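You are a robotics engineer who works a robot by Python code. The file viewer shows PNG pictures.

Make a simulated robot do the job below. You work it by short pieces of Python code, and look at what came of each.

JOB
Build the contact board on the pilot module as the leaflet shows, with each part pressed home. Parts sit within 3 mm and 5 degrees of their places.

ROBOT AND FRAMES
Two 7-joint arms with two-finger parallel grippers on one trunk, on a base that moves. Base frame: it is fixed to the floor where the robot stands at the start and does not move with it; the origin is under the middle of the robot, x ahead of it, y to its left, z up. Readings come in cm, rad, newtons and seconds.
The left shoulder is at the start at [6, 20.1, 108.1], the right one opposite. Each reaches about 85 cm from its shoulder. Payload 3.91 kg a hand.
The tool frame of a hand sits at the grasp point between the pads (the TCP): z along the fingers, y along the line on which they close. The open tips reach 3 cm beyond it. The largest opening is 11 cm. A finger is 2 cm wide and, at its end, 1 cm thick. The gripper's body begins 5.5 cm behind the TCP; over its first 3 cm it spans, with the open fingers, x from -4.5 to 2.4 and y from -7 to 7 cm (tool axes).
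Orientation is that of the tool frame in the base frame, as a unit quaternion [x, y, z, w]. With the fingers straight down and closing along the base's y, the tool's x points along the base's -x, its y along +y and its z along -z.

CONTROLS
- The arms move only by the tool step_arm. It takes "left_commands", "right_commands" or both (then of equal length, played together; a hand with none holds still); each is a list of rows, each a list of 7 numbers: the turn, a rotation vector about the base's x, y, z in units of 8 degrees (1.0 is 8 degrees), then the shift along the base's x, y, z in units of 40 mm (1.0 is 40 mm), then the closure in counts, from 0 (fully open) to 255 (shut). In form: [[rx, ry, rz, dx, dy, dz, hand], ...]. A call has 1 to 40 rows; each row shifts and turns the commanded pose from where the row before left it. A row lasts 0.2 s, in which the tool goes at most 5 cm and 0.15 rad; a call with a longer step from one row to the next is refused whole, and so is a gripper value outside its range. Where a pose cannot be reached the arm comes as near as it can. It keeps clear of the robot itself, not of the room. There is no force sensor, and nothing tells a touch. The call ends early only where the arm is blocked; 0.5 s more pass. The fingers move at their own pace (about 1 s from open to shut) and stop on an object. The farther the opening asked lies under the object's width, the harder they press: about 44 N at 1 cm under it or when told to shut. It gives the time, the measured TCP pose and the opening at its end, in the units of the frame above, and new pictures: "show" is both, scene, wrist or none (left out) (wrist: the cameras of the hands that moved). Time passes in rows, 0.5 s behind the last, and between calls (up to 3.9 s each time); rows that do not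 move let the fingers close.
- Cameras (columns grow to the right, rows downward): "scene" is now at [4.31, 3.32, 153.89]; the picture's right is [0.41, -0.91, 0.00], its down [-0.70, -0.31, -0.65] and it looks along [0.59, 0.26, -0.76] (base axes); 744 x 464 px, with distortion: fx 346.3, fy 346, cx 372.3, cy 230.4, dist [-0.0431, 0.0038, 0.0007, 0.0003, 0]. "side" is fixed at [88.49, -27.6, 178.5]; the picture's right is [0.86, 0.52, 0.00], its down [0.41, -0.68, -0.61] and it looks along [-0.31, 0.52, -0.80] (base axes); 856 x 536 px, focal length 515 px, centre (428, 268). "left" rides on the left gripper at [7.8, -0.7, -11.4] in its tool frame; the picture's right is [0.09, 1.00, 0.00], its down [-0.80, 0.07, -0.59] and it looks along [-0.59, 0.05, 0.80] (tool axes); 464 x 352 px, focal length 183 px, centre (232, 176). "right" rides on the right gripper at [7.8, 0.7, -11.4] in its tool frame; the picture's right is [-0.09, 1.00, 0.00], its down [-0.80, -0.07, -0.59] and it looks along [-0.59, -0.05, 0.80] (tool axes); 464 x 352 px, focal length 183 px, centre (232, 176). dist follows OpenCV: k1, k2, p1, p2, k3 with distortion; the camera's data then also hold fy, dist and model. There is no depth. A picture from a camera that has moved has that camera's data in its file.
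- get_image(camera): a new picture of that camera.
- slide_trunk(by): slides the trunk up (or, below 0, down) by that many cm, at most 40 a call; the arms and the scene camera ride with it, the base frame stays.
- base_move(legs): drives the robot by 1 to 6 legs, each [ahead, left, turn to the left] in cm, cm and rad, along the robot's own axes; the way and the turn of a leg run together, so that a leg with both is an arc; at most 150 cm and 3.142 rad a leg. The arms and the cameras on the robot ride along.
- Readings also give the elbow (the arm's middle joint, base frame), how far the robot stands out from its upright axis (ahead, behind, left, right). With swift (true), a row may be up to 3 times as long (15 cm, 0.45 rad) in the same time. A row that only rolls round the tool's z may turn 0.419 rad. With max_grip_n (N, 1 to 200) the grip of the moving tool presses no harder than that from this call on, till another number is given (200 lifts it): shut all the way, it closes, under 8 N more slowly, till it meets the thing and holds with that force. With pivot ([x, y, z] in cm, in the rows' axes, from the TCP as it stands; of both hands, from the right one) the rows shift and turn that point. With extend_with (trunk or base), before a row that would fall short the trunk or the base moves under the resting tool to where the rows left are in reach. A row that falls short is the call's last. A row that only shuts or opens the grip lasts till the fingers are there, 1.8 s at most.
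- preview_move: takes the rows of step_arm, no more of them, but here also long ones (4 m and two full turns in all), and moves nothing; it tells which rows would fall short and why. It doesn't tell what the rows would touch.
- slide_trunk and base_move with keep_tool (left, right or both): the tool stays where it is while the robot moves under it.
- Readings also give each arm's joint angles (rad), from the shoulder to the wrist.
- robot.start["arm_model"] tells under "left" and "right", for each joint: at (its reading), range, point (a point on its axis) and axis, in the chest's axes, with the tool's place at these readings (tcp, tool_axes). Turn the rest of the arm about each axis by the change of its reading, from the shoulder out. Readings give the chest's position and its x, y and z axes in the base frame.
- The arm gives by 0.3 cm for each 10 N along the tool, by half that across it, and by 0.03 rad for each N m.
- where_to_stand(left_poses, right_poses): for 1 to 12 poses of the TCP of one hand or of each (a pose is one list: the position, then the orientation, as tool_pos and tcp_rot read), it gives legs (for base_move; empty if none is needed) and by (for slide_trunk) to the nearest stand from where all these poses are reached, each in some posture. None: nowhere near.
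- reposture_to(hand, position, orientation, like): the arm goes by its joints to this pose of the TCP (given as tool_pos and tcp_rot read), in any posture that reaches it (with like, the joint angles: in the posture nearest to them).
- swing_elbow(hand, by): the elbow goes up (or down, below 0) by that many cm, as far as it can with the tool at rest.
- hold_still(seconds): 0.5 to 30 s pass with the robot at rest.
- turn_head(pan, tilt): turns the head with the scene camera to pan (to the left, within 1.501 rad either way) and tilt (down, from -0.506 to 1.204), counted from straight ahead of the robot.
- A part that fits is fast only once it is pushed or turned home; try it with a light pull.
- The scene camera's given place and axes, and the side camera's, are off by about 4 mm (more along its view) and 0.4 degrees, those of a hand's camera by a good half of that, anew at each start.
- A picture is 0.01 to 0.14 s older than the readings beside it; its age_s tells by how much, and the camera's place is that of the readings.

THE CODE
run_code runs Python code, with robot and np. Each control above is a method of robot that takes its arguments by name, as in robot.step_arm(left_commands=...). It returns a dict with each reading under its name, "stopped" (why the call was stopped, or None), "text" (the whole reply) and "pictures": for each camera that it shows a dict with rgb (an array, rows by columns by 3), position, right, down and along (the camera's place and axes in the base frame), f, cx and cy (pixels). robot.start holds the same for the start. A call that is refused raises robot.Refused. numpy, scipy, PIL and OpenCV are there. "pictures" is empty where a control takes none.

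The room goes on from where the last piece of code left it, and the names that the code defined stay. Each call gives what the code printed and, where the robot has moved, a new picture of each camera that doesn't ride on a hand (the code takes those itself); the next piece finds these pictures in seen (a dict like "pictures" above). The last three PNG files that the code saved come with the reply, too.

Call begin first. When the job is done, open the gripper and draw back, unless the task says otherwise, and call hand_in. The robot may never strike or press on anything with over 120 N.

Request:
begin()

```text
The code runs in /workdir/runs/start0.
time_s: 0.0
left_tool_pos: [31.83, 38.83, 116.75]
left_tcp_rot: [0.0, 1.0, 0.001, -0.001]
left_opening: 11.0
left_joint angles: [0.258, -0.129, -0.019, 1.689, -0.34, 1.487, -0.265]
left_elbow: [1.69, 30.49, 140.15]
right_tool_pos: [37.59, 2.69, 118.77]
right_tcp_rot: [0.0, 1.0, 0.0, -0.001]
right_opening: 11.01
right_joint angles: [-0.628, 0.469, 0.244, 1.393, -0.335, 1.566, 0.911]
right_elbow: [18.54, -21.89, 139.5]
trunk travel left (down, up): [-52.5, 6.5]
robot x, y, heading: [-0.01, -0.06, 0.003]
stands out: [42.9, 28.7, 45.9, 29.7]
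chest position: [0.19, 0.04, 108.04]
chest axes: [[1.0, 0.0, -0.0012], [0.0, 1.0, -0.0008], [0.0012, 0.0008, 1.0]]
head pan, tilt: [0.421, 0.867]
at 0 s; pictures: scene, side
```

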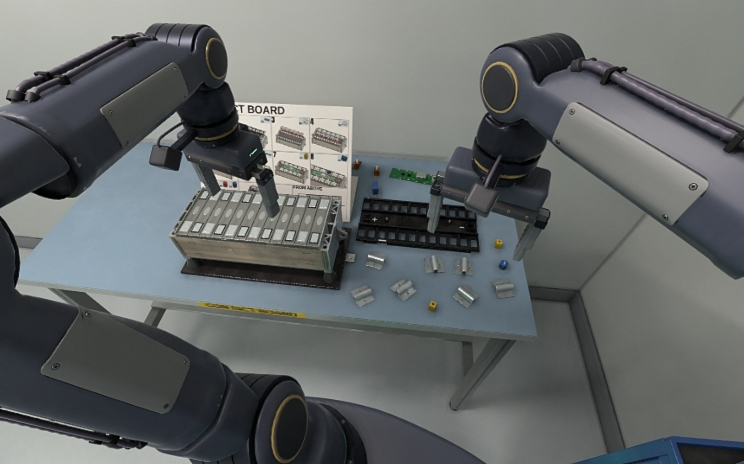

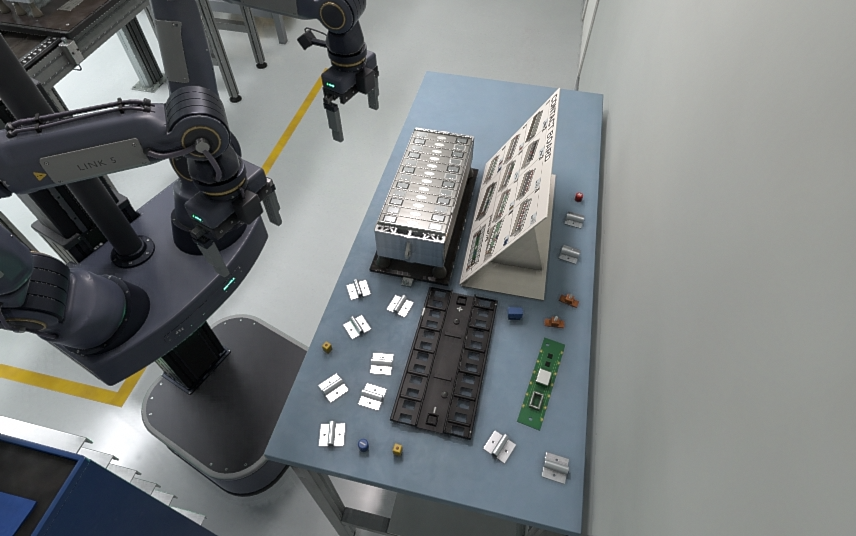

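```python
import numpy as np, cv2, json
from PIL import Image
print({k:(v if k not in('pictures','text') else None) for k,v in robot.start.items()})
for c in ['left','right']:
    r=robot.get_image(camera=c)
    p=r['pictures'][c]
    print({k:v for k,v in p.items() if k!='rgb'})
    Image.fromarray(p['rgb']).resize((928,704),Image.LANCZOS).save(c+'.png')
print({k:v for k,v in robot.start['pictures']['scene'].items() if k!='rgb'})
print({k:v for k,v in robot.start['pictures']['side'].items() if k!='rgb'})
```

```text
{'stopped': None, 'text': None, 'time_s': 0.0, 'left_tool_pos': [31.83, 38.83, 116.75], 'left_tcp_rot': [0.0, 1.0, 0.001, -0.001], 'left_opening': 11.0, 'left_joint angles': [0.258, -0.129, -0.019, 1.689, -0.34, 1.487, -0.265], 'left_elbow': [1.69, 30.49, 140.15], 'right_tool_pos': [37.59, 2.69, 118.77], 'right_tcp_rot': [0.0, 1.0, 0.0, -0.001], 'right_opening': 11.01, 'right_joint angles': [-0.628, 0.469, 0.244, 1.393, -0.335, 1.566, 0.911], 'right_elbow': [18.54, -21.89, 139.5], 'trunk travel left (down, up)': [-52.5, 6.5], 'robot x, y, heading': [-0.01, -0.06, 0.003], 'stands out': [42.9, 28.7, 45.9, 29.7], 'chest position': [0.19, 0.04, 108.04], 'chest axes': [[1.0, 0.0, -0.0012], [0.0, 1.0, -0.0008], [0.0012, 0.0008, 1.0]], 'head pan, tilt': [0.421, 0.867], 'pictures': None, 'arm_model': {'left': {'at': [0.25901, -0.12985, -0.0192, 1.68913, -0.33982, 1.48754, -0.26581], 'range': [[-2.25147, 2.25147], [-1.46608, 2.05949], [-2.56563, 2.56563], [0.03491, 2.6529], [-2.86234, 2.86234], [-2.00713, 2.00713], [-3.00197, 3.00197]], 'point': [[5.89, 14.54, -15.08], [5.87, 20.05, 0.05], [4.59, 23.17, 9.61], [1.6, 30.46, 31.92], [11.2, 33.08, 31.1], [31.61, 38.64, 29.36], [31.61, 38.64, 22.36]], 'axis': [[-0.0011, 0.3421, 0.9397], [-0.2558, 0.9083, -0.331], [0.1263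, -0.3081, -0.943], [-0.2741, 0.9027, -0.3316], [-0.9616, -0.2619, 0.0819], [-0.2628, 0.9649, 0.0005], [-0.0011, -0.0008, 1.0]], 'slides': [False, False, False, False, False, False, False], 'tcp': [31.63, 38.65, 8.86], 'tool_axes': [[-1.0, -0.0001, -0.0011], [-0.0001, 1.0, 0.0008], [0.0011, 0.0008, -1.0]]}, 'right': {'at': [-0.62797, 0.47002, 0.24504, 1.39347, -0.33475, 1.56573, 0.91141], 'range': [[-2.25147, 2.25147], [-1.46608, 2.05949], [-2.56563, 2.56563], [0.03491, 2.6529], [-2.86234, 2.86234], [-2.00713, 2.00713], [-3.00197, 3.00197]], 'point': [[5.89, -14.7, -15.1], [5.87, -20.23, 0.01], [9.58, -20.8, 9.43], [18.22, -22.14, 31.42], [24.35, -14.26, 31.39], [37.36, 2.5, 31.32], [37.37, 2.51, 24.32]], 'axis': [[0.0011, 0.3437, -0.9391], [-0.5878, 0.76, 0.2774], [0.3654, -0.0566, 0.9292], [-0.7454, 0.5801, 0.3285], [0.6133, 0.7898, -0.0033], [-0.7898, 0.6133, -0.0001], [0.0012, 0.0013, -1.0]], 'slides': [False, False, False, False, False, False, False], 'tcp': [37.38, 2.53, 10.82], 'tool_axes': [[-1.0, 0.0009, -0.0012], [0.0009, 1.0, 0.0013], [0.0012, 0.0013, -1.0]]}}}
{'position': array([ 24.12,  38.14, 128.13]), 'right': array([-0.0885,  0.9961, -0.0016]), 'down': array([0.802 , 0.0722, 0.5929]), 'along': array([ 0.5907,  0.0512, -0.8053]), 'f': 183.3, 'cx': 232.0, 'cy': 176.0, 'age_s': 0.097}
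{'position': array([ 29.95,   3.4 , 130.09]), 'right': array([ 0.0868,  0.9962, -0.0016]), 'down': array([ 0.8011, -0.0688,  0.5946]), 'along': array([ 0.5922, -0.053 , -0.8041]), 'f': 183.3, 'cx': 232.0, 'cy': 176.0, 'age_s': 0.115}
{'position': array([  4.31,   3.32, 153.89]), 'right': array([ 4.082e-01, -9.129e-01,  3.000e-04]), 'down': array([-0.6966, -0.3116, -0.6462]), 'along': array([ 0.59  ,  0.2636, -0.7631]), 'f': 346.3, 'cx': 372.3, 'cy': 230.4, 'fy': 346.0, 'dist': array([-0.0431,  0.0038,  0.0007,  0.0003,  0.    ]), 'model': 'radial', 'age_s': 0.089}
{'position': array([ 88.49, -27.6 , 178.5 ]), 'right': array([0.8569, 0.5154, 0.    ]), 'down': array([ 0.4099, -0.6816, -0.6061]), 'along': array([-0.3124,  0.5194, -0.7954]), 'f': 514.7, 'cx': 428.0, 'cy': 268.0, 'age_s': 0.105}
at 0 s; pictures: left.png, right.png
```

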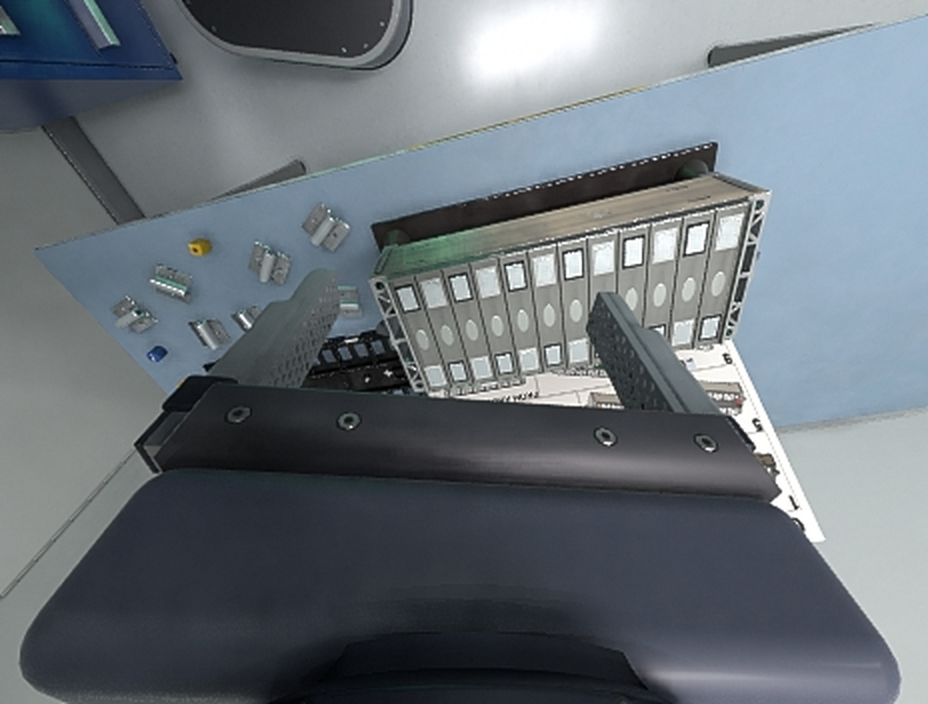

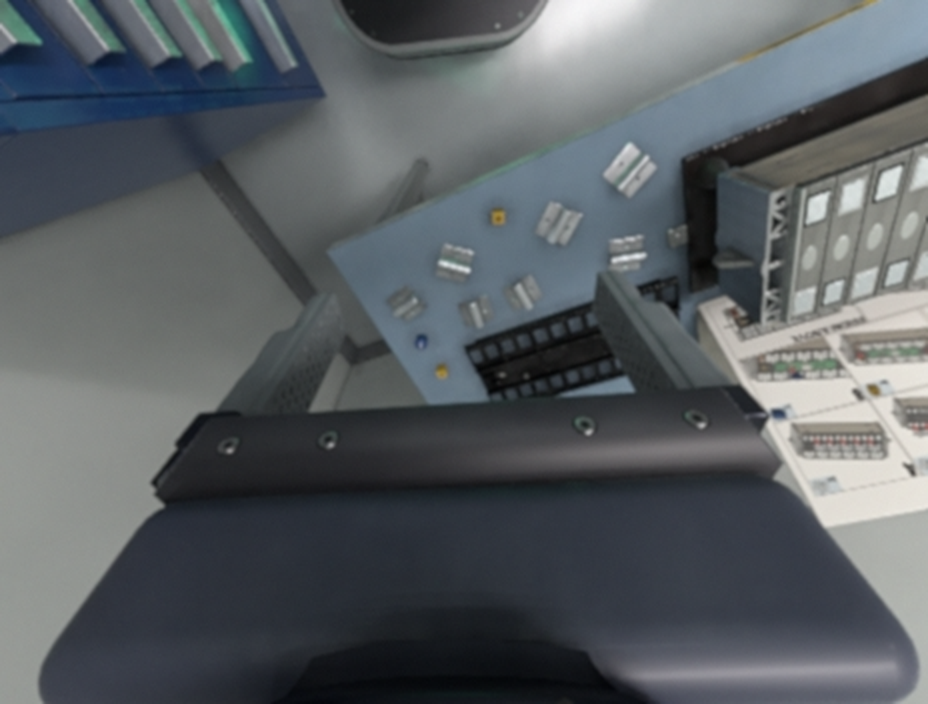

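```python
import os
src = r'''
import numpy as np, cv2
from PIL import Image, ImageDraw
from scipy.spatial.transform import Rotation as Rot
np.set_printoptions(precision=3, suppress=True, linewidth=160)
def camR(p): 
    M=np.array([p['right'],p['down'],p['along']],float).T
    u,s,vt=np.linalg.svd(M); return u@vt
def ray(p,uv):
    uv=np.array(uv,float)
    fy=p.get('fy',p['f'])
    if 'dist' in p:
        K=np.array([[p['f'],0,p['cx']],[0,fy,p['cy']],[0,0,1]])
        xy=cv2.undistortPoints(uv.reshape(1,1,2),K,np.array(p['dist'],float)).ravel()
    else: xy=np.array([(uv[0]-p['cx'])/p['f'],(uv[1]-p['cy'])/fy])
    d=camR(p)@np.array([xy[0],xy[1],1.]); return np.array(p['position'],float), d/np.linalg.norm(d)
def proj(p,X):
    X=np.array(X,float); one=X.ndim==1
    Xc=(X.reshape(-1,3)-np.array(p['position']))@camR(p)
    x=Xc[:,0]/Xc[:,2]; y=Xc[:,1]/Xc[:,2]
    if 'dist' in p:
        k1,k2,p1,p2,k3=p['dist']; r2=x*x+y*y; c=1+k1*r2+k2*r2*r2+k3*r2**3
        x,y=x*c+2*p1*x*y+p2*(r2+2*x*x), y*c+p1*(r2+2*y*y)+2*p2*x*y
    uv=np.stack([p['f']*x+p['cx'],p.get('fy',p['f'])*y+p['cy']],1)
    return uv[0] if one else uv
def onz(p,uv,z):
    o,d=ray(p,uv); return o+d*(z-o[2])/d[2]
def tri(obs):
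    A=np.zeros((3,3));b=np.zeros(3)
    for p,uv in obs:
        o,d=ray(p,uv); M=np.eye(3)-np.outer(d,d); A+=M; b+=M@o
    X=np.linalg.solve(A,b)
    return X,[np.round(proj(p,X)-np.array(uv),1) for p,uv in obs]
def crop(p,box,s,name,grid=0):
    im=Image.fromarray(p['rgb'] if isinstance(p,dict) else p).crop(box)
    im=im.resize((int(im.width*s),int(im.height*s)),Image.LANCZOS)
    if grid:
        d=ImageDraw.Draw(im)
        for u in range(-(-box[0]//grid)*grid,box[2],grid):
            x=(u+0.5-box[0])*s; d.line([(x,0),(x,8)],fill=(255,0,0)); d.text((x+2,8),str(u),fill=(255,0,0))
        for v in range(-(-box[1]//grid)*grid,box[3],grid):
            y=(v+0.5-box[1])*s; d.line([(0,y),(8,y)],fill=(255,0,0)); d.text((10,y-5),str(v),fill=(255,0,0))
    im.save(name)
'''
open('h1.py','w').write(src); exec(src)
S0=robot.start['pictures']['scene']; D0=robot.start['pictures']['side']
for n,a,b in [('corner',(536,337),(266,456)),('yel',(433,306),(327,347)),('blue',(503,265),(363,445)),('yel2',(499,243),(398,449)),('bluebox',(375,187),(515,313)),('modtop',(171,235),(414,128)),('modtop2',(329,250),(376,230)),('leaf',(353,106),(559,88))]:
    print(n,*tri([(S0,a),(D0,b)]))
crop(S0,(150,90,550,340),3,'a.png',20)
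crop(D0,(300,80,620,500),3,'b.png',20)
```

```text
corner [ 47.126 -17.167  81.161] [array([0.3, 0.2]), array([ 0.4, -0.3])]
yel [43.87   5.975 83.559] [array([0.2, 0.2]), array([ 0.2, -0.2])]
blue [61.953 -6.577 83.116] [array([0.4, 0.3]), array([ 0.6, -0.5])]
yel2 [68.002 -4.142 83.785] [array([0., 0.]), array([ 0., -0.])]
bluebox [73.848 33.41  84.121] [array([0.3, 0.3]), array([ 0.4, -0.5])]
modtop [29.814 63.134 95.865] [array([0.5, 0.4]), array([ 0.2, -0.5])]
modtop2 [40.915 29.74  95.298] [array([-0.1, -0.1]), array([-0.1,  0.1])]
leaf [ 66.769  40.434 122.522] [array([-21.4, -44.2]), array([-33.3,  53.2])]
at 0 s; pictures: a.png, b.png
```

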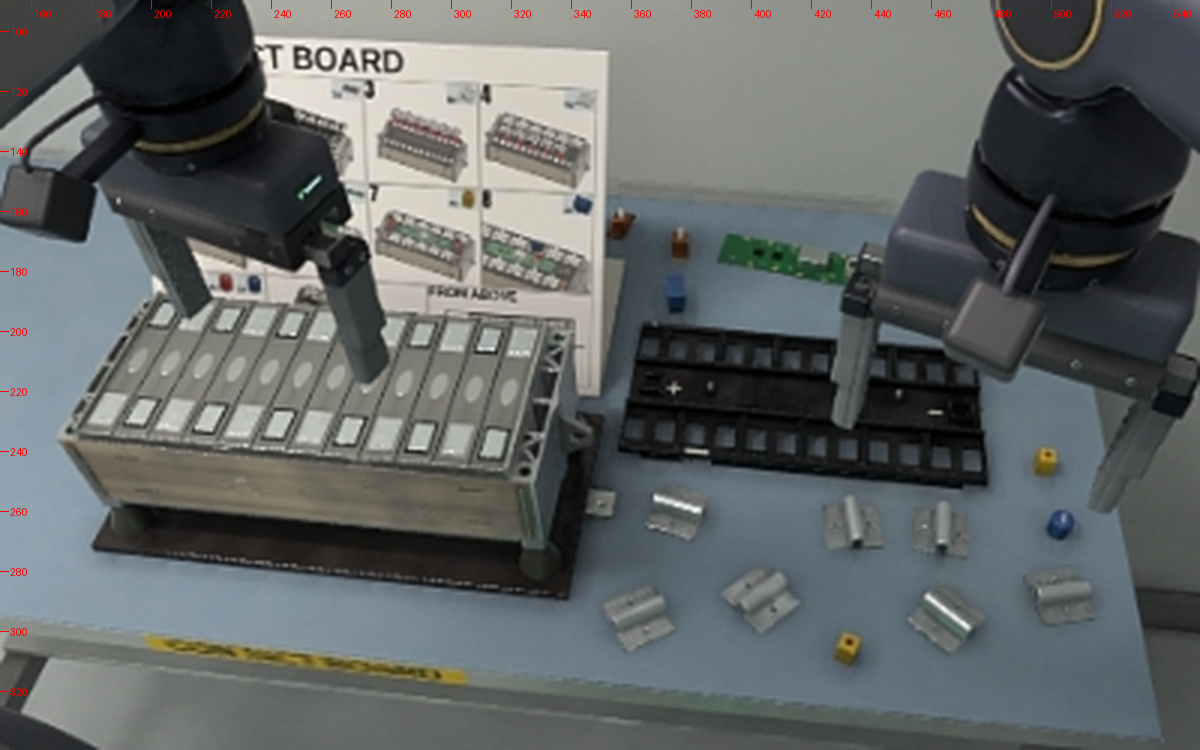

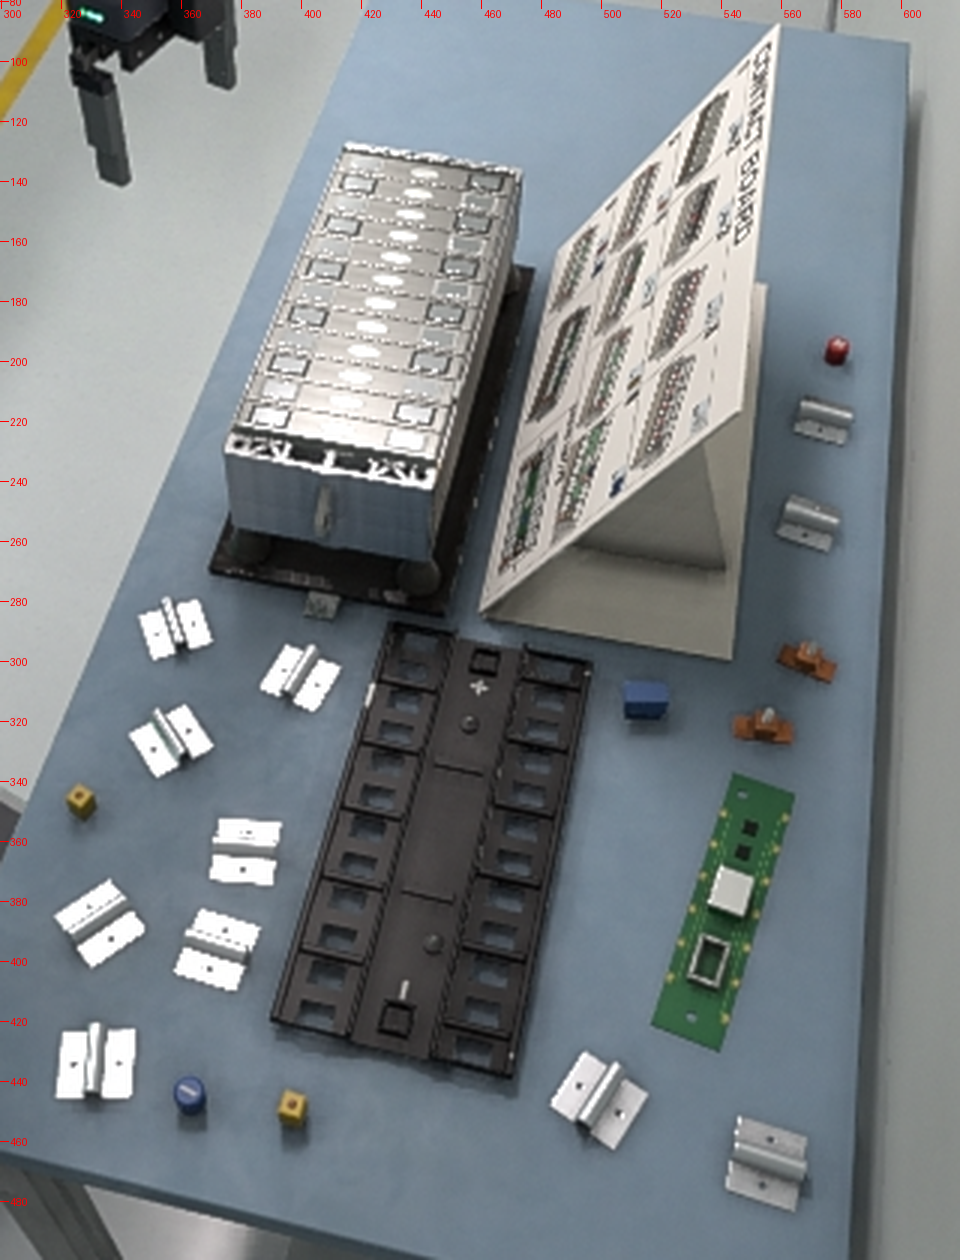

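```python
for n,a,b in [('leafTR',(352.5,106.5),(546,217)),('leafBR',(349.5,221),(460,284)),('modFR',(339.5,198),(444,240)),('modNR',(327,250),(375,230)),('modNL',(170,235),(414,128)),('plateNR',(339,289),(370,270)),('carNL',(356,239),(430,287)),('carNR',(479,252),(390,419)),('carFL',(364,197),(497,300)),('cu1',(376,170),(554,322)),('cu2',(357,164),(569,300))]:
    print(n,*tri([(S0,a),(D0,b)]))
for n,b in [('tabFL',(603,94)),('tabNL',(427,71)),('tabNR',(266,456)),('far',(582,530)),('red',(579,199)),('bb',(574,220)),('bb',(569,254)),('bb',(556,467)),('bb',(499,446)),('standback',(544,299)),('standbackL',(555,175))]:
    print(n,onz(D0,b,82))
print('leafTL',onz(D0,(559,88),109))
```

```text
leafTR [ 73.632  39.514 108.791] [array([0.5, 0.6]), array([ 0.5, -1. ])]
leafBR [59.589 34.764 82.985] [array([0.4, 0.4]), array([ 0.3, -0.5])]
modFR [55.12  34.512 95.933] [array([0.3, 0.3]), array([ 0.2, -0.4])]
modNR [40.674 29.921 95.243] [array([0.6, 0.6]), array([ 0.5, -0.7])]
modNL [29.729 63.316 95.793] [array([0.7, 0.7]), array([ 0.3, -0.8])]
plateNR [39.563 27.591 82.69 ] [array([0.3, 0.3]), array([ 0.3, -0.3])]
carNL [54.314 30.23  83.414] [array([0.3, 0.3]), array([ 0.3, -0.4])]
carNR [63.482 -0.048 83.208] [array([0., 0.]), array([ 0., -0.])]
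carFL [68.946 34.683 83.819] [array([0.4, 0.4]), array([ 0.5, -0.7])]
cu1 [81.912 36.471 83.223] [array([0.7, 0.8]), array([ 0.9, -1.3])]
cu2 [82.524 43.511 82.978] [array([0.4, 0.4]), array([ 0.4, -0.7])]
tabFL [ 62.405 123.578  82.   ]
tabNL [  7.822 105.877  82.   ]
tabNR [ 47.453 -17.33   82.   ]
far [101.836   0.954  82.   ]
red [72.822 75.365 82.   ]
bb [74.444 67.633 82.   ]
bb [77.489 56.539 82.   ]
bb [94.039  8.39  82.   ]
bb [83.457  6.465 82.   ]
standback [77.519 41.363 82.   ]
standbackL [63.865 80.699 82.   ]
leafTL [ 60.179  78.296 109.   ]
at 0 s; pictures: none, as the robot has not moved
```

```python
ims=[]
for pan,tilt in [(-0.9,0.9),(1.4,0.8)]:
    r=robot.turn_head(pan=pan,tilt=tilt); ims.append(r['pictures']['scene'])
Image.fromarray(np.vstack([i['rgb'] for i in ims])).save('a.png')
r=robot.turn_head(pan=0.3,tilt=1.2); ims.append(r['pictures']['scene'])
print(r['text'])
```

```text
time_s: 6.1
left_tool_pos: [31.85, 38.81, 116.75]
left_tcp_rot: [0.0, 1.0, 0.0, -0.001]
left_opening: 11.0
left_joint angles: [0.258, -0.129, -0.019, 1.688, -0.339, 1.489, -0.265]
left_elbow: [1.69, 30.49, 140.15]
right_tool_pos: [37.61, 2.69, 118.74]
right_tcp_rot: [0.0, 1.0, -0.001, -0.001]
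right_opening: 11.01
right_joint angles: [-0.628, 0.471, 0.244, 1.393, -0.335, 1.566, 0.911]
right_elbow: [18.54, -21.89, 139.5]
trunk travel left (down, up): [-52.5, 6.5]
robot x, y, heading: [-0.01, -0.06, 0.003]
stands out: [43.0, 28.7, 45.8, 29.7]
chest position: [0.19, 0.04, 108.04]
chest axes: [[1.0, 0.0, -0.0012], [0.0, 1.0, -0.0008], [0.0012, 0.0008, 1.0]]
head pan, tilt: [0.298, 1.199]
at 6 s; pictures: scene, side, a.png
```

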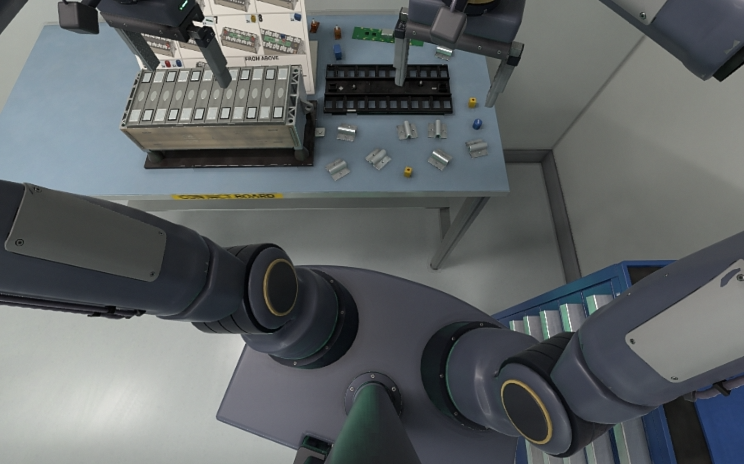

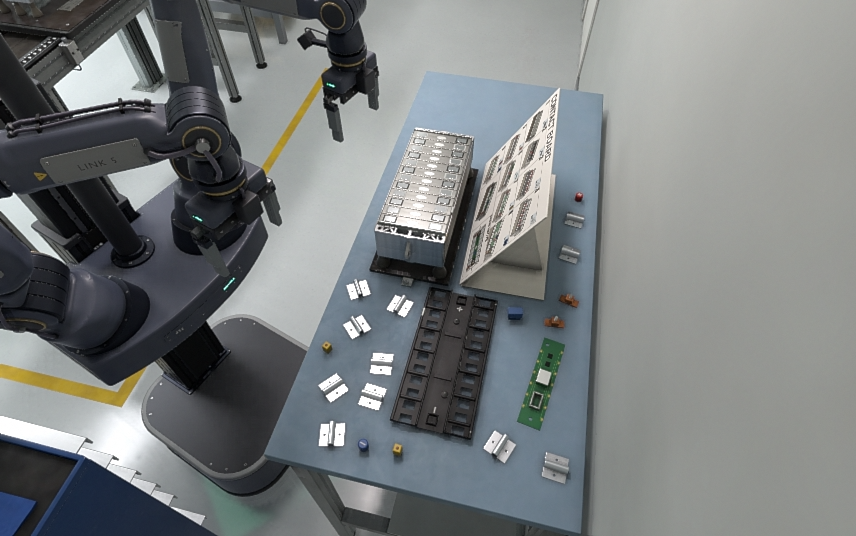

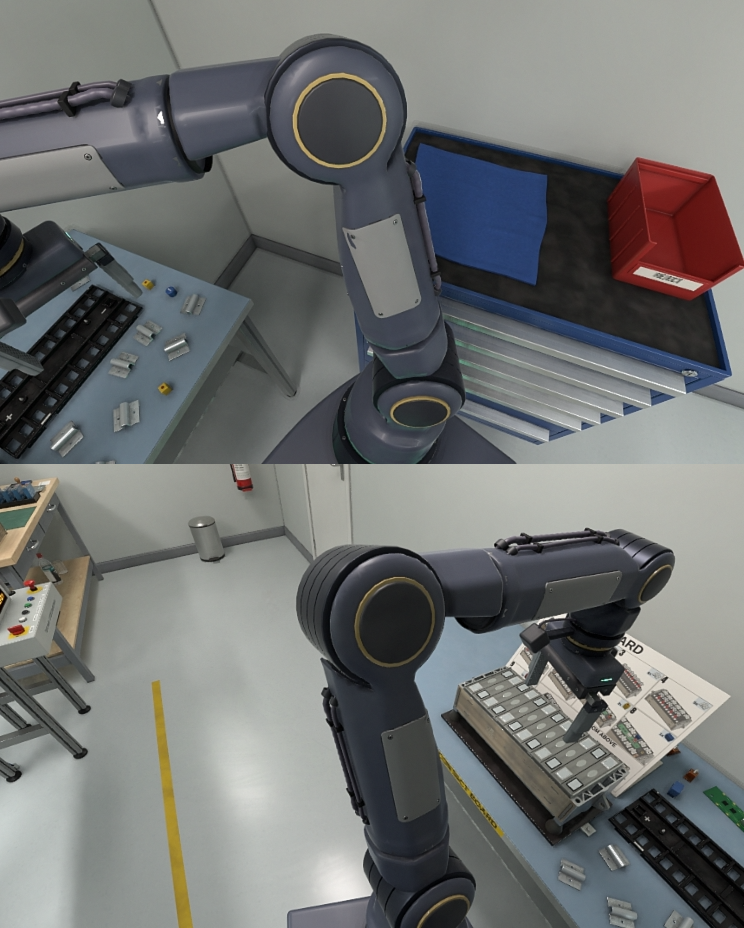

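```python
src2 = r'''
TH=0.312
RT=Rot.from_euler('z',TH)
def W(p): return RT.apply(np.array(p,float))      # table (v,u,z) -> base
def T(p): return RT.inv().apply(np.array(p,float)) # base -> table
R0=Rot.from_quat([0,1,0,0])
def ori(yaw=0,pitch=0,roll=0):
    # degrees; yaw relative to table, pitch>0 tips the fingers forward (away from the camera side)
    return RT*Rot.from_euler('z',yaw,degrees=True)*Rot.from_euler('x',roll,degrees=True)*Rot.from_euler('y',-pitch,degrees=True)*R0
ST={'last':None,'grip':{'left':0,'right':0}}
def upd(r): ST['last']=r; return r
def pose(h,r=None):
    r=r or ST['last']; return np.array(r[h+'_tool_pos']),Rot.from_quat(r[h+'_tcp_rot'])
def cnt(op): return float(np.clip(255*(1-op/11.0),0,255))
def mkrows(p0,Ra,p1,Rb,g,step=3.0,astep=0.12,n=None):
    dp=np.array(p1)-p0; rv=(Rb*Ra.inv()).as_rotvec()
    n=n or int(max(1,np.ceil(np.linalg.norm(dp)/step),np.ceil(np.linalg.norm(rv)/astep)))
    return [list(rv/n/np.radians(8))+list(dp/n/4.0)+[g] for i in range(n)]
def run(h,rows,**kw):
    for i in range(0,len(rows),40):
        r=upd(robot.step_arm(**{h+'_commands':[[float(x) for x in row] for row in rows[i:i+40]]},**kw))
        if r['stopped']: print('STOPPED',r['stopped']); break
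    return r
def info(h='left'):
    r=ST['last']; p,R=pose(h)
    e=(RT.inv()*R*R0.inv()).as_euler('yxz',degrees=True)
    print(h,'T',T(p),'yaw %.2f pitch %.2f roll %.2f'%(e[2],-e[0],e[1]),'open',r[h+'_opening'],'q',r[h+'_joint angles'],'elb',T(r[h+'_elbow']).round(1))
def snap(c='left'):
    r=upd(robot.get_image(camera=c)) if False else robot.get_image(camera=c)
    return r['pictures'][c]
def big(p,name,s=2,grid=20):
    H,Wd=p['rgb'].shape[:2]; crop(p,(0,0,Wd,H),s,name,grid)
'''
open('h2.py','w').write(src2); exec(src2)
upd(r)
p,R=pose('right')
rows=mkrows(p,R,[22,-24,120],Rot.from_euler('z',-0.6)*R0,0)
r=run('right',rows); print(r['text'])
tgt=W([10,8,0])
r=upd(robot.base_move(legs=[[float(tgt[0]),float(tgt[1]),0.0],[0,0,TH]])); print(r['text'])
info('left');info('right')
```

```text
time_s: 8.8
left_tool_pos: [31.84, 38.74, 116.88]
left_tcp_rot: [0.0, 1.0, 0.0, -0.001]
left_opening: 11.0
left_joint angles: [0.258, -0.129, -0.019, 1.688, -0.339, 1.489, -0.265]
left_elbow: [1.69, 30.49, 140.15]
right_tool_pos: [22.01, -24.07, 119.9]
right_tcp_rot: [0.298, 0.955, 0.003, 0.0]
right_opening: 11.01
right_joint angles: [-0.387, -0.419, 0.026, 1.958, -0.311, 1.735, 0.986]
right_elbow: [-6.91, -35.72, 135.52]
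right joints allow a turn about the tool's z of: [2.793, -4.538]
trunk travel left (down, up): [-52.5, 6.5]
robot x, y, heading: [-0.01, -0.06, 0.003]
stands out: [36.4, 28.7, 45.7, 43.0]
chest position: [0.1, -0.04, 108.21]
chest axes: [[1.0, 0.0001, -0.0003], [-0.0001, 1.0, -0.0001], [0.0003, 0.0001, 1.0]]
head pan, tilt: [0.298, 1.199]
time_s: 11.0
left_tool_pos: [25.17, 57.24, 116.83]
left_tcp_rot: [-0.157, 0.988, 0.0, 0.0]
left_opening: 11.0
left_joint angles: [0.26, -0.129, -0.019, 1.688, -0.339, 1.489, -0.267]
left_elbow: [-1.25, 40.1, 139.97]
right_tool_pos: [35.48, -5.47, 120.03]
right_tcp_rot: [0.145, 0.989, 0.001, -0.002]
right_opening: 11.01
right_joint angles: [-0.387, -0.414, 0.026, 1.957, -0.311, 1.733, 0.986]
right_elbow: [11.92, -25.33, 135.34]
trunk travel left (down, up): [-52.5, 6.5]
robot x, y, heading: [6.86, 10.57, 0.321]
stands out: [36.4, 28.7, 45.8, 42.9]
chest position: [6.99, 10.53, 108.1]
chest axes: [[0.9505, 0.3107, -0.0004], [-0.3107, 0.9505, -0.0001], [0.0004, 0.0002, 1.0]]
head pan, tilt: [0.298, 1.199]
left T [ 41.525  46.75  116.83 ] yaw 0.18 pitch -0.00 roll 0.00 open 11.0 q [0.26, -0.129, -0.019, 1.688, -0.339, 1.489, -0.267] elb [ 11.1  38.5 140. ]
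right T [ 32.088 -16.097 120.03 ] yaw -34.56 pitch -0.24 roll 0.08 open 11.01 q [-0.387, -0.414, 0.026, 1.957, -0.311, 1.733, 0.986] elb [  3.6 -27.8 135.3]
at 11 s; pictures: scene, side
```

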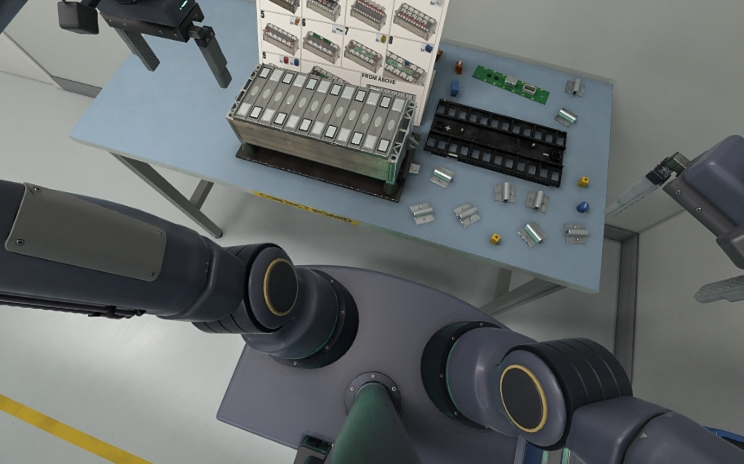

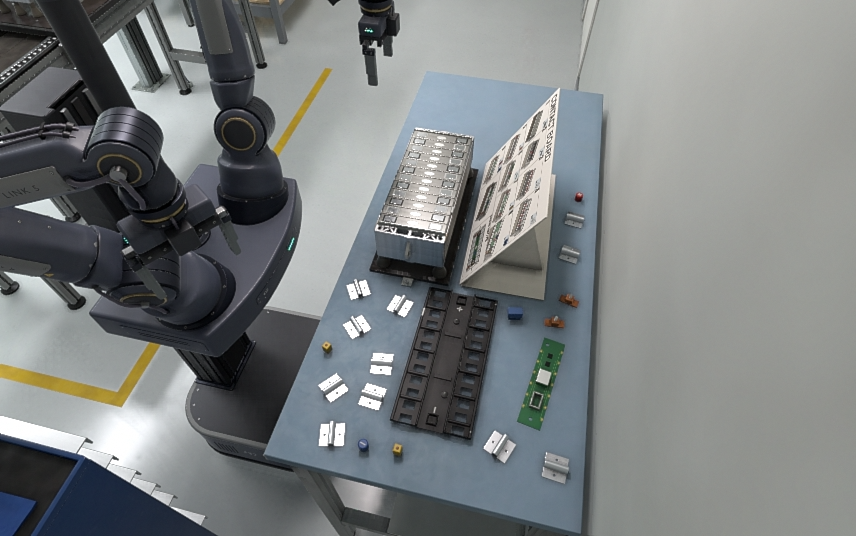

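```python
src3=r'''
def goto(h,pt,R=None,g=None,step=3.0,astep=0.12,quiet=False,**kw):
    p0,Ra=pose(h)
    if R is None: R=Ra
    if g is None: g=ST['grip'][h]
    ST['grip'][h]=g
    r=run(h,mkrows(p0,Ra,W(pt),R,g,step,astep),**kw)
    if not quiet: info(h)
    return r
'''
exec(src3)
goto('left',[58,35,116],ori(0,45))
goto('left',[70,35,108],ori(0,45))
p=snap(); big(p,'a.png',3)
r=upd(robot.turn_head(pan=0.35,tilt=0.8))
```

```text
left T [ 58.137  34.857 116.24 ] yaw -0.05 pitch 45.09 roll -0.30 open 11.0 q [0.148, -0.052, 0.19, 1.953, -0.569, 0.503, 0.298] elb [ 14.1  39.1 140. ]
left T [ 70.001  34.992 107.85 ] yaw 0.00 pitch 45.01 roll 0.19 open 11.0 q [0.105, 0.382, 0.086, 1.714, -0.866, 0.328, 0.539] elb [ 28.3  40.1 137. ]
at 16 s; pictures: scene, side, a.png
```

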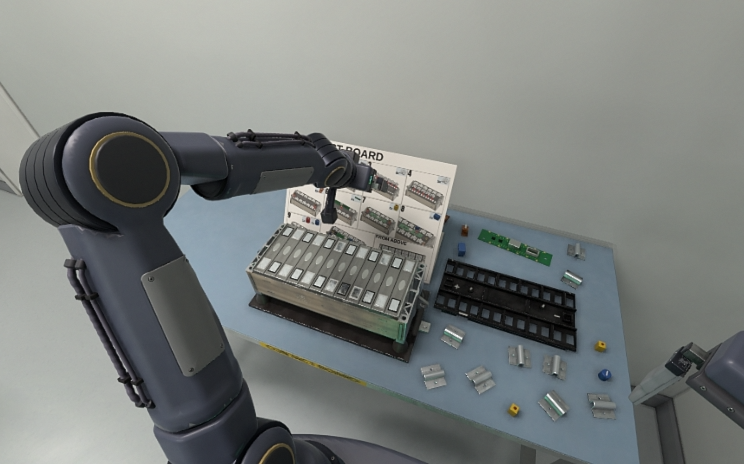

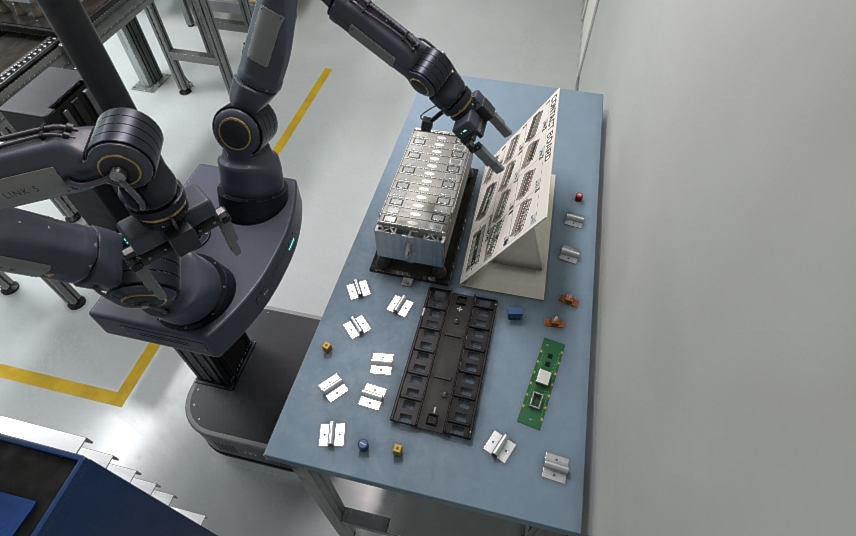

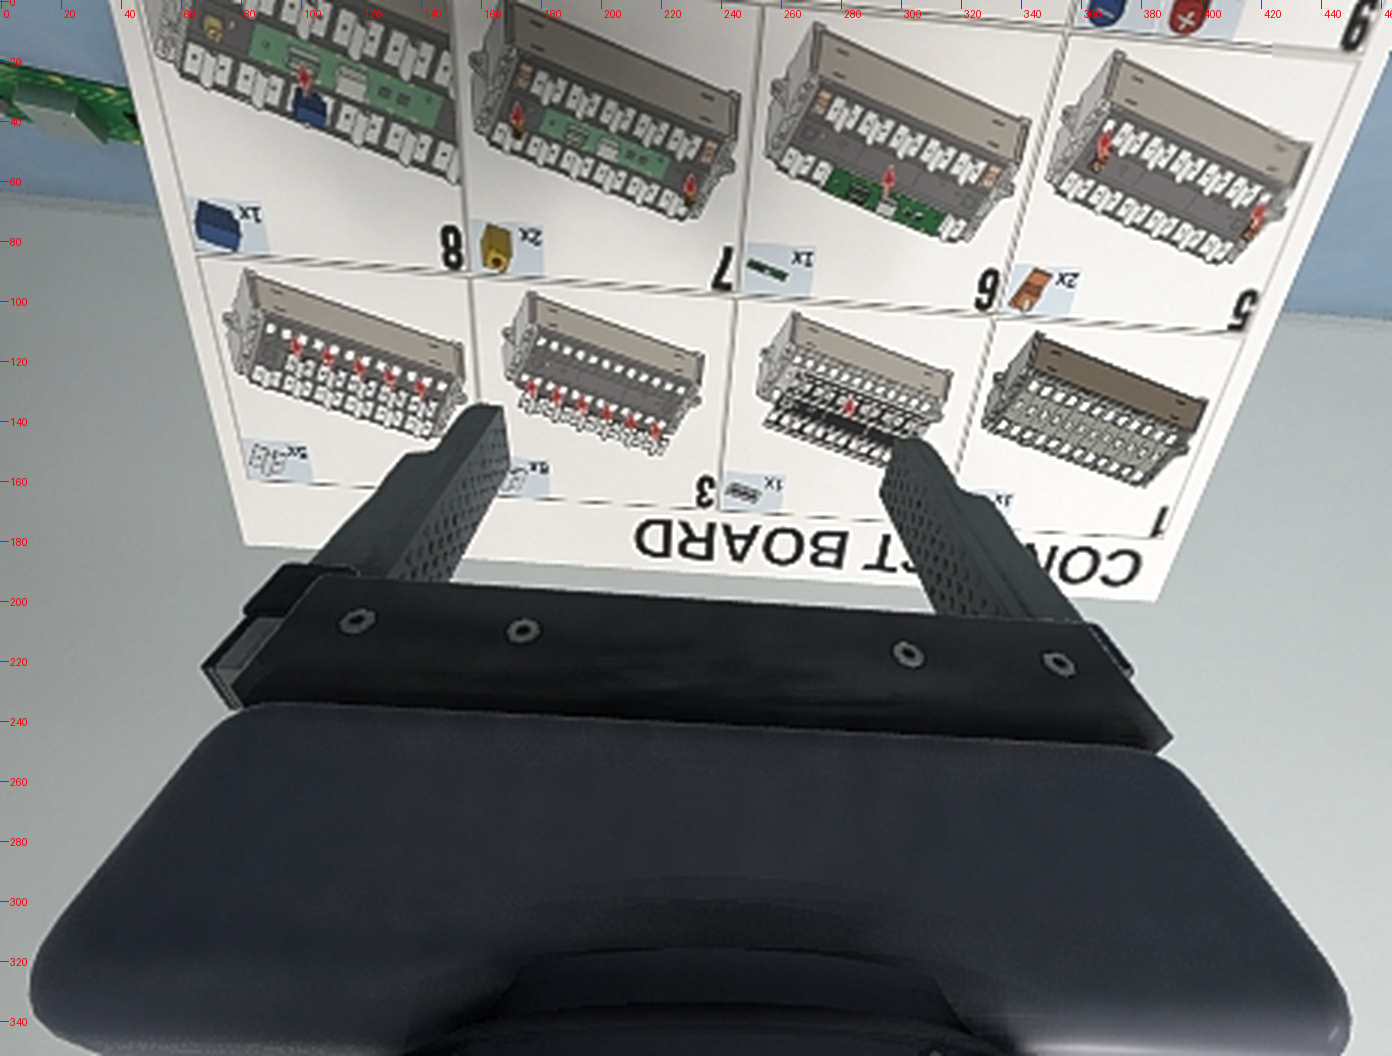

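```python
src4=r'''
def rect(p,O,ex,ey,w,h,s):
    # O: top-left corner (table frame), ex right, ey down, size in cm, s px/cm
    a=(np.arange(int(w*s))+0.5)/s; b=(np.arange(int(h*s))+0.5)/s
    A,B=np.meshgrid(a,b)
    X=np.array(O,float)+A.reshape(-1,1)*np.array(ex,float)+B.reshape(-1,1)*np.array(ey,float)
    uv=proj(p,W(X)).astype(np.float32).reshape(len(b),len(a),2)
    return cv2.remap(p['rgb'],uv[...,0],uv[...,1],cv2.INTER_CUBIC)
def leaf(p,x0=0,y0=0,w=42,h=30,s=30):
    ex=np.array([0,-1.,0]); ey=np.array([-0.5,0,-0.866])
    return rect(p,np.array([82.2,56.2,108.8])+x0*ex+y0*ey,ex,ey,w,h,s)
def sv(a,n): Image.fromarray(a).save(n)
'''
exec(src4)
sv(leaf(p),'a.png')
goto('left',[68.5,24,104],ori(0,15))
goto('left',[68.5,24,96.5],ori(0,15),step=2)
p2=snap(); sv(leaf(p2,18,10,24,21,50),'b.png')
goto('left',[68.5,42,96.5],ori(0,15),step=2)
p3=snap(); sv(leaf(p3,0,10,27,21,50),'c.png')
```

```text
left T [ 68.451  24.259 103.96 ] yaw 0.11 pitch 14.67 roll 0.12 open 11.0 q [-0.061, 0.644, 0.206, 1.391, -0.618, 1.011, 0.475] elb [ 36.2  36.2 134. ]
left T [68.552 24.017 96.76 ] yaw -0.01 pitch 15.23 roll -0.07 open 11.0 q [-0.03, 0.737, 0.176, 1.484, -0.696, 0.822, 0.555] elb [ 38.4  36.2 131.9]
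left T [68.336 41.98  96.46 ] yaw -0.02 pitch 15.21 roll -0.18 open 11.0 q [0.368, 0.663, 0.248, 1.405, -0.592, 0.829, 0.101] elb [ 35.2  44.3 130.4]
at 22 s; pictures: scene, side, a.png, b.png, c.png
```

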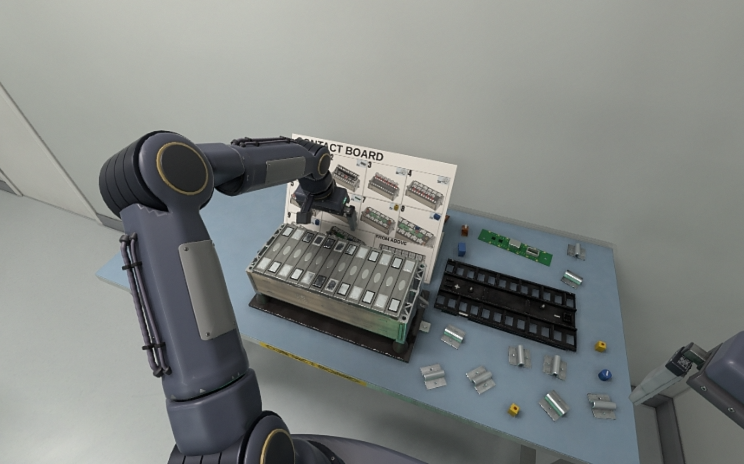

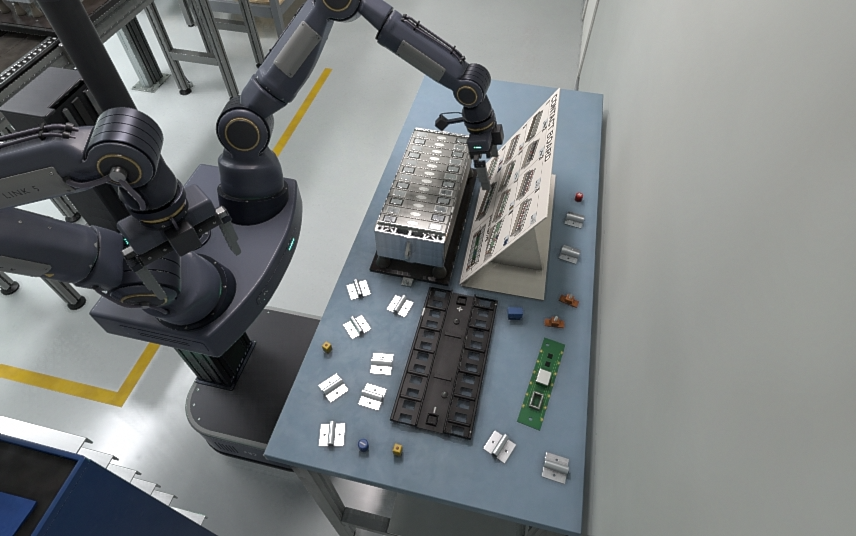

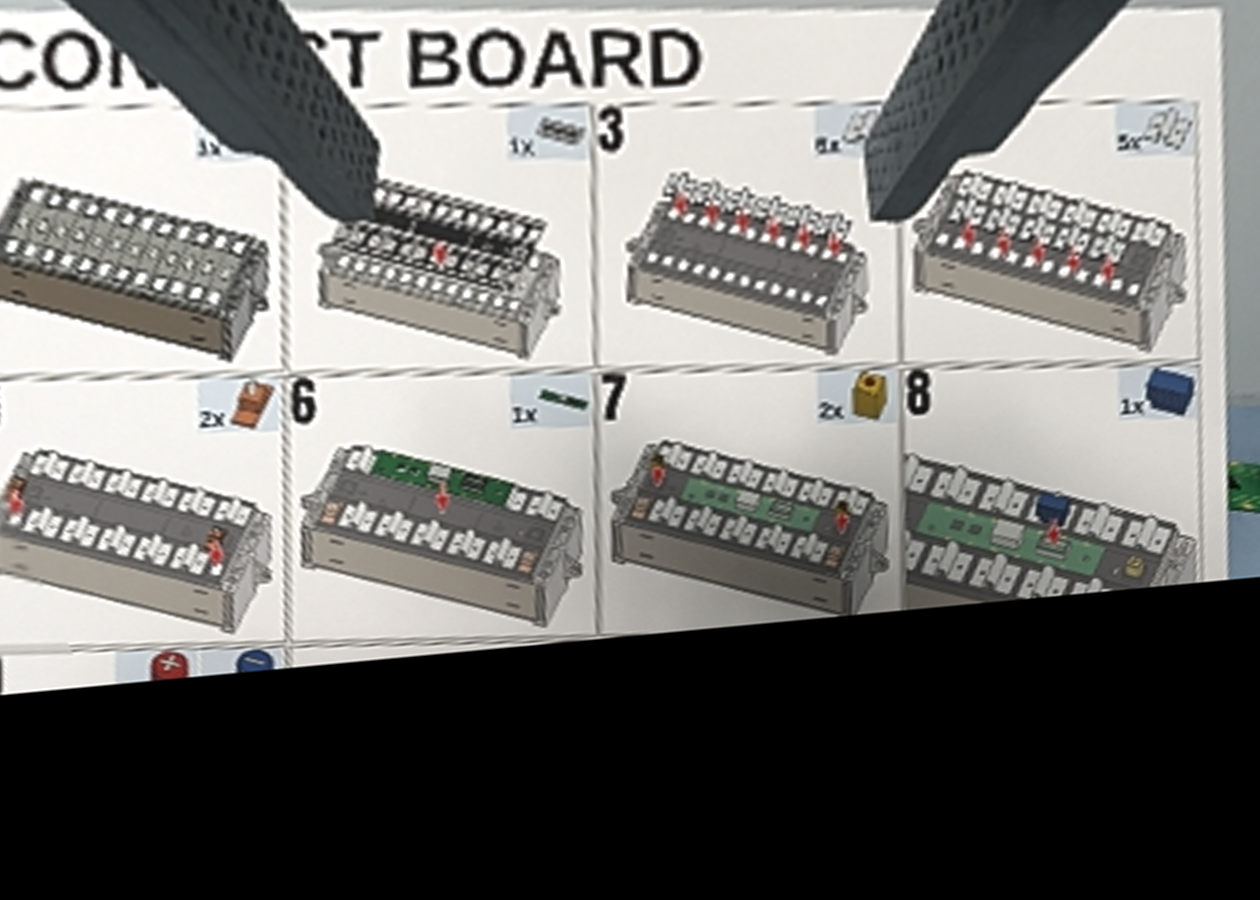

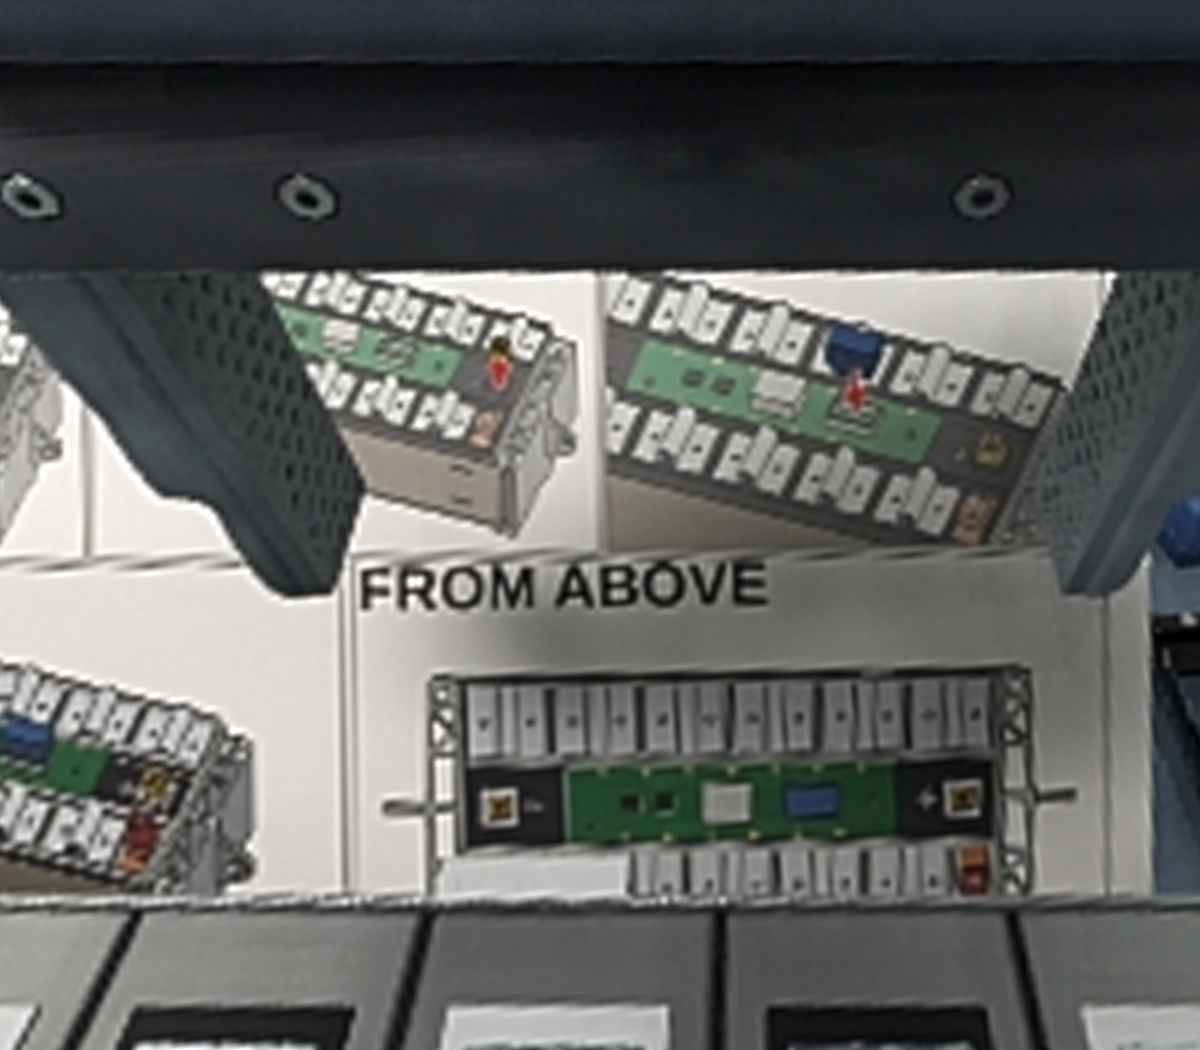

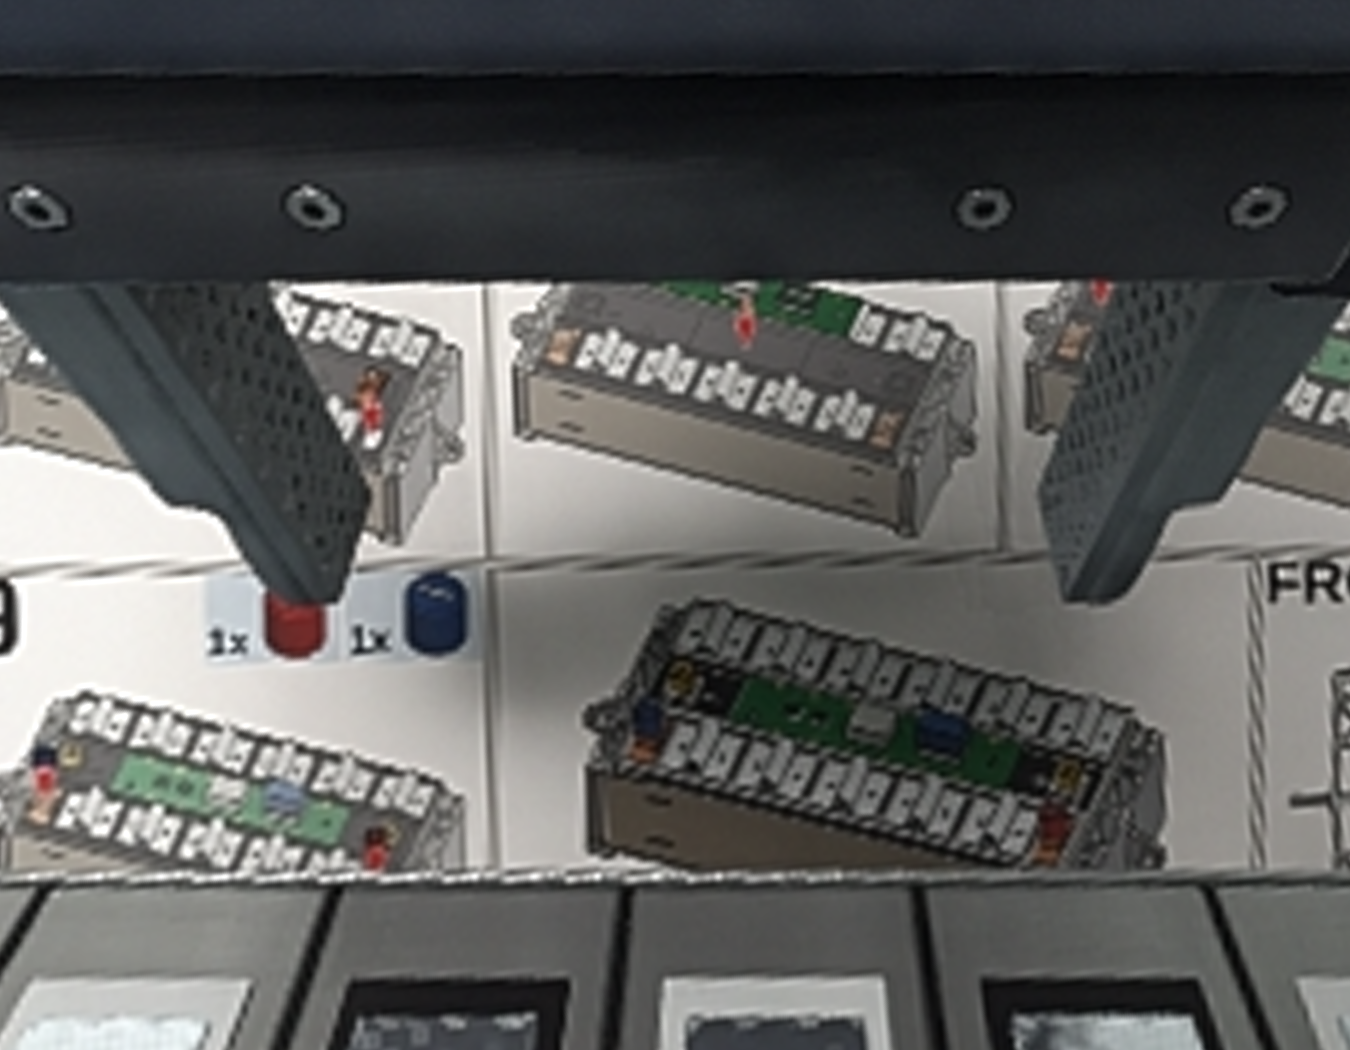

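```python
goto('left',[69.5,24,97.5],ori(0,0),step=2)
goto('left',[69.5,24,95.5],ori(0,-5),step=2)
p4=snap(); sv(leaf(p4,24,20,18,10,80),'a.png')
goto('left',[69.5,50,98],ori(0,0),step=3)
p5=snap(); sv(leaf(p5,-3,19,26,11,55),'b.png')
goto('left',[70,47,108],ori(0,30),step=3)
goto('left',[76,47,108],ori(0,40),step=3)
p6=snap(); sv(leaf(p6,-3,2,24,18,60),'c.png')
```

```text
left T [69.579 24.042 96.98 ] yaw -0.04 pitch -0.45 roll 0.07 open 11.0 q [-0.024, 0.895, 0.215, 1.145, -0.546, 1.232, 0.379] elb [ 42.1  35.1 128.4]
left T [69.698 23.857 95.55 ] yaw -0.02 pitch -4.88 roll -0.05 open 11.0 q [-0.017, 0.962, 0.215, 1.065, -0.524, 1.312, 0.349] elb [ 43.6  34.3 126.1]
left T [69.323 49.994 98.24 ] yaw -0.16 pitch -0.19 roll 0.26 open 11.0 q [0.391, 0.846, 0.208, 0.897, -0.515, 1.342, -0.162] elb [ 39.2  44.7 125.8]
left T [ 70.011  46.946 107.86 ] yaw -0.05 pitch 30.24 roll -0.17 open 11.0 q [0.482, 0.473, 0.335, 1.354, -0.466, 0.778, -0.082] elb [ 29.6  45.2 133.8]
left T [ 76.015  47.058 108.05 ] yaw -0.12 pitch 39.88 roll 0.04 open 11.0 q [0.454, 0.583, 0.332, 1.239, -0.487, 0.621, -0.087] elb [ 32.2  45.5 131.9]
at 31 s; pictures: scene, side, a.png, b.png, c.png
```

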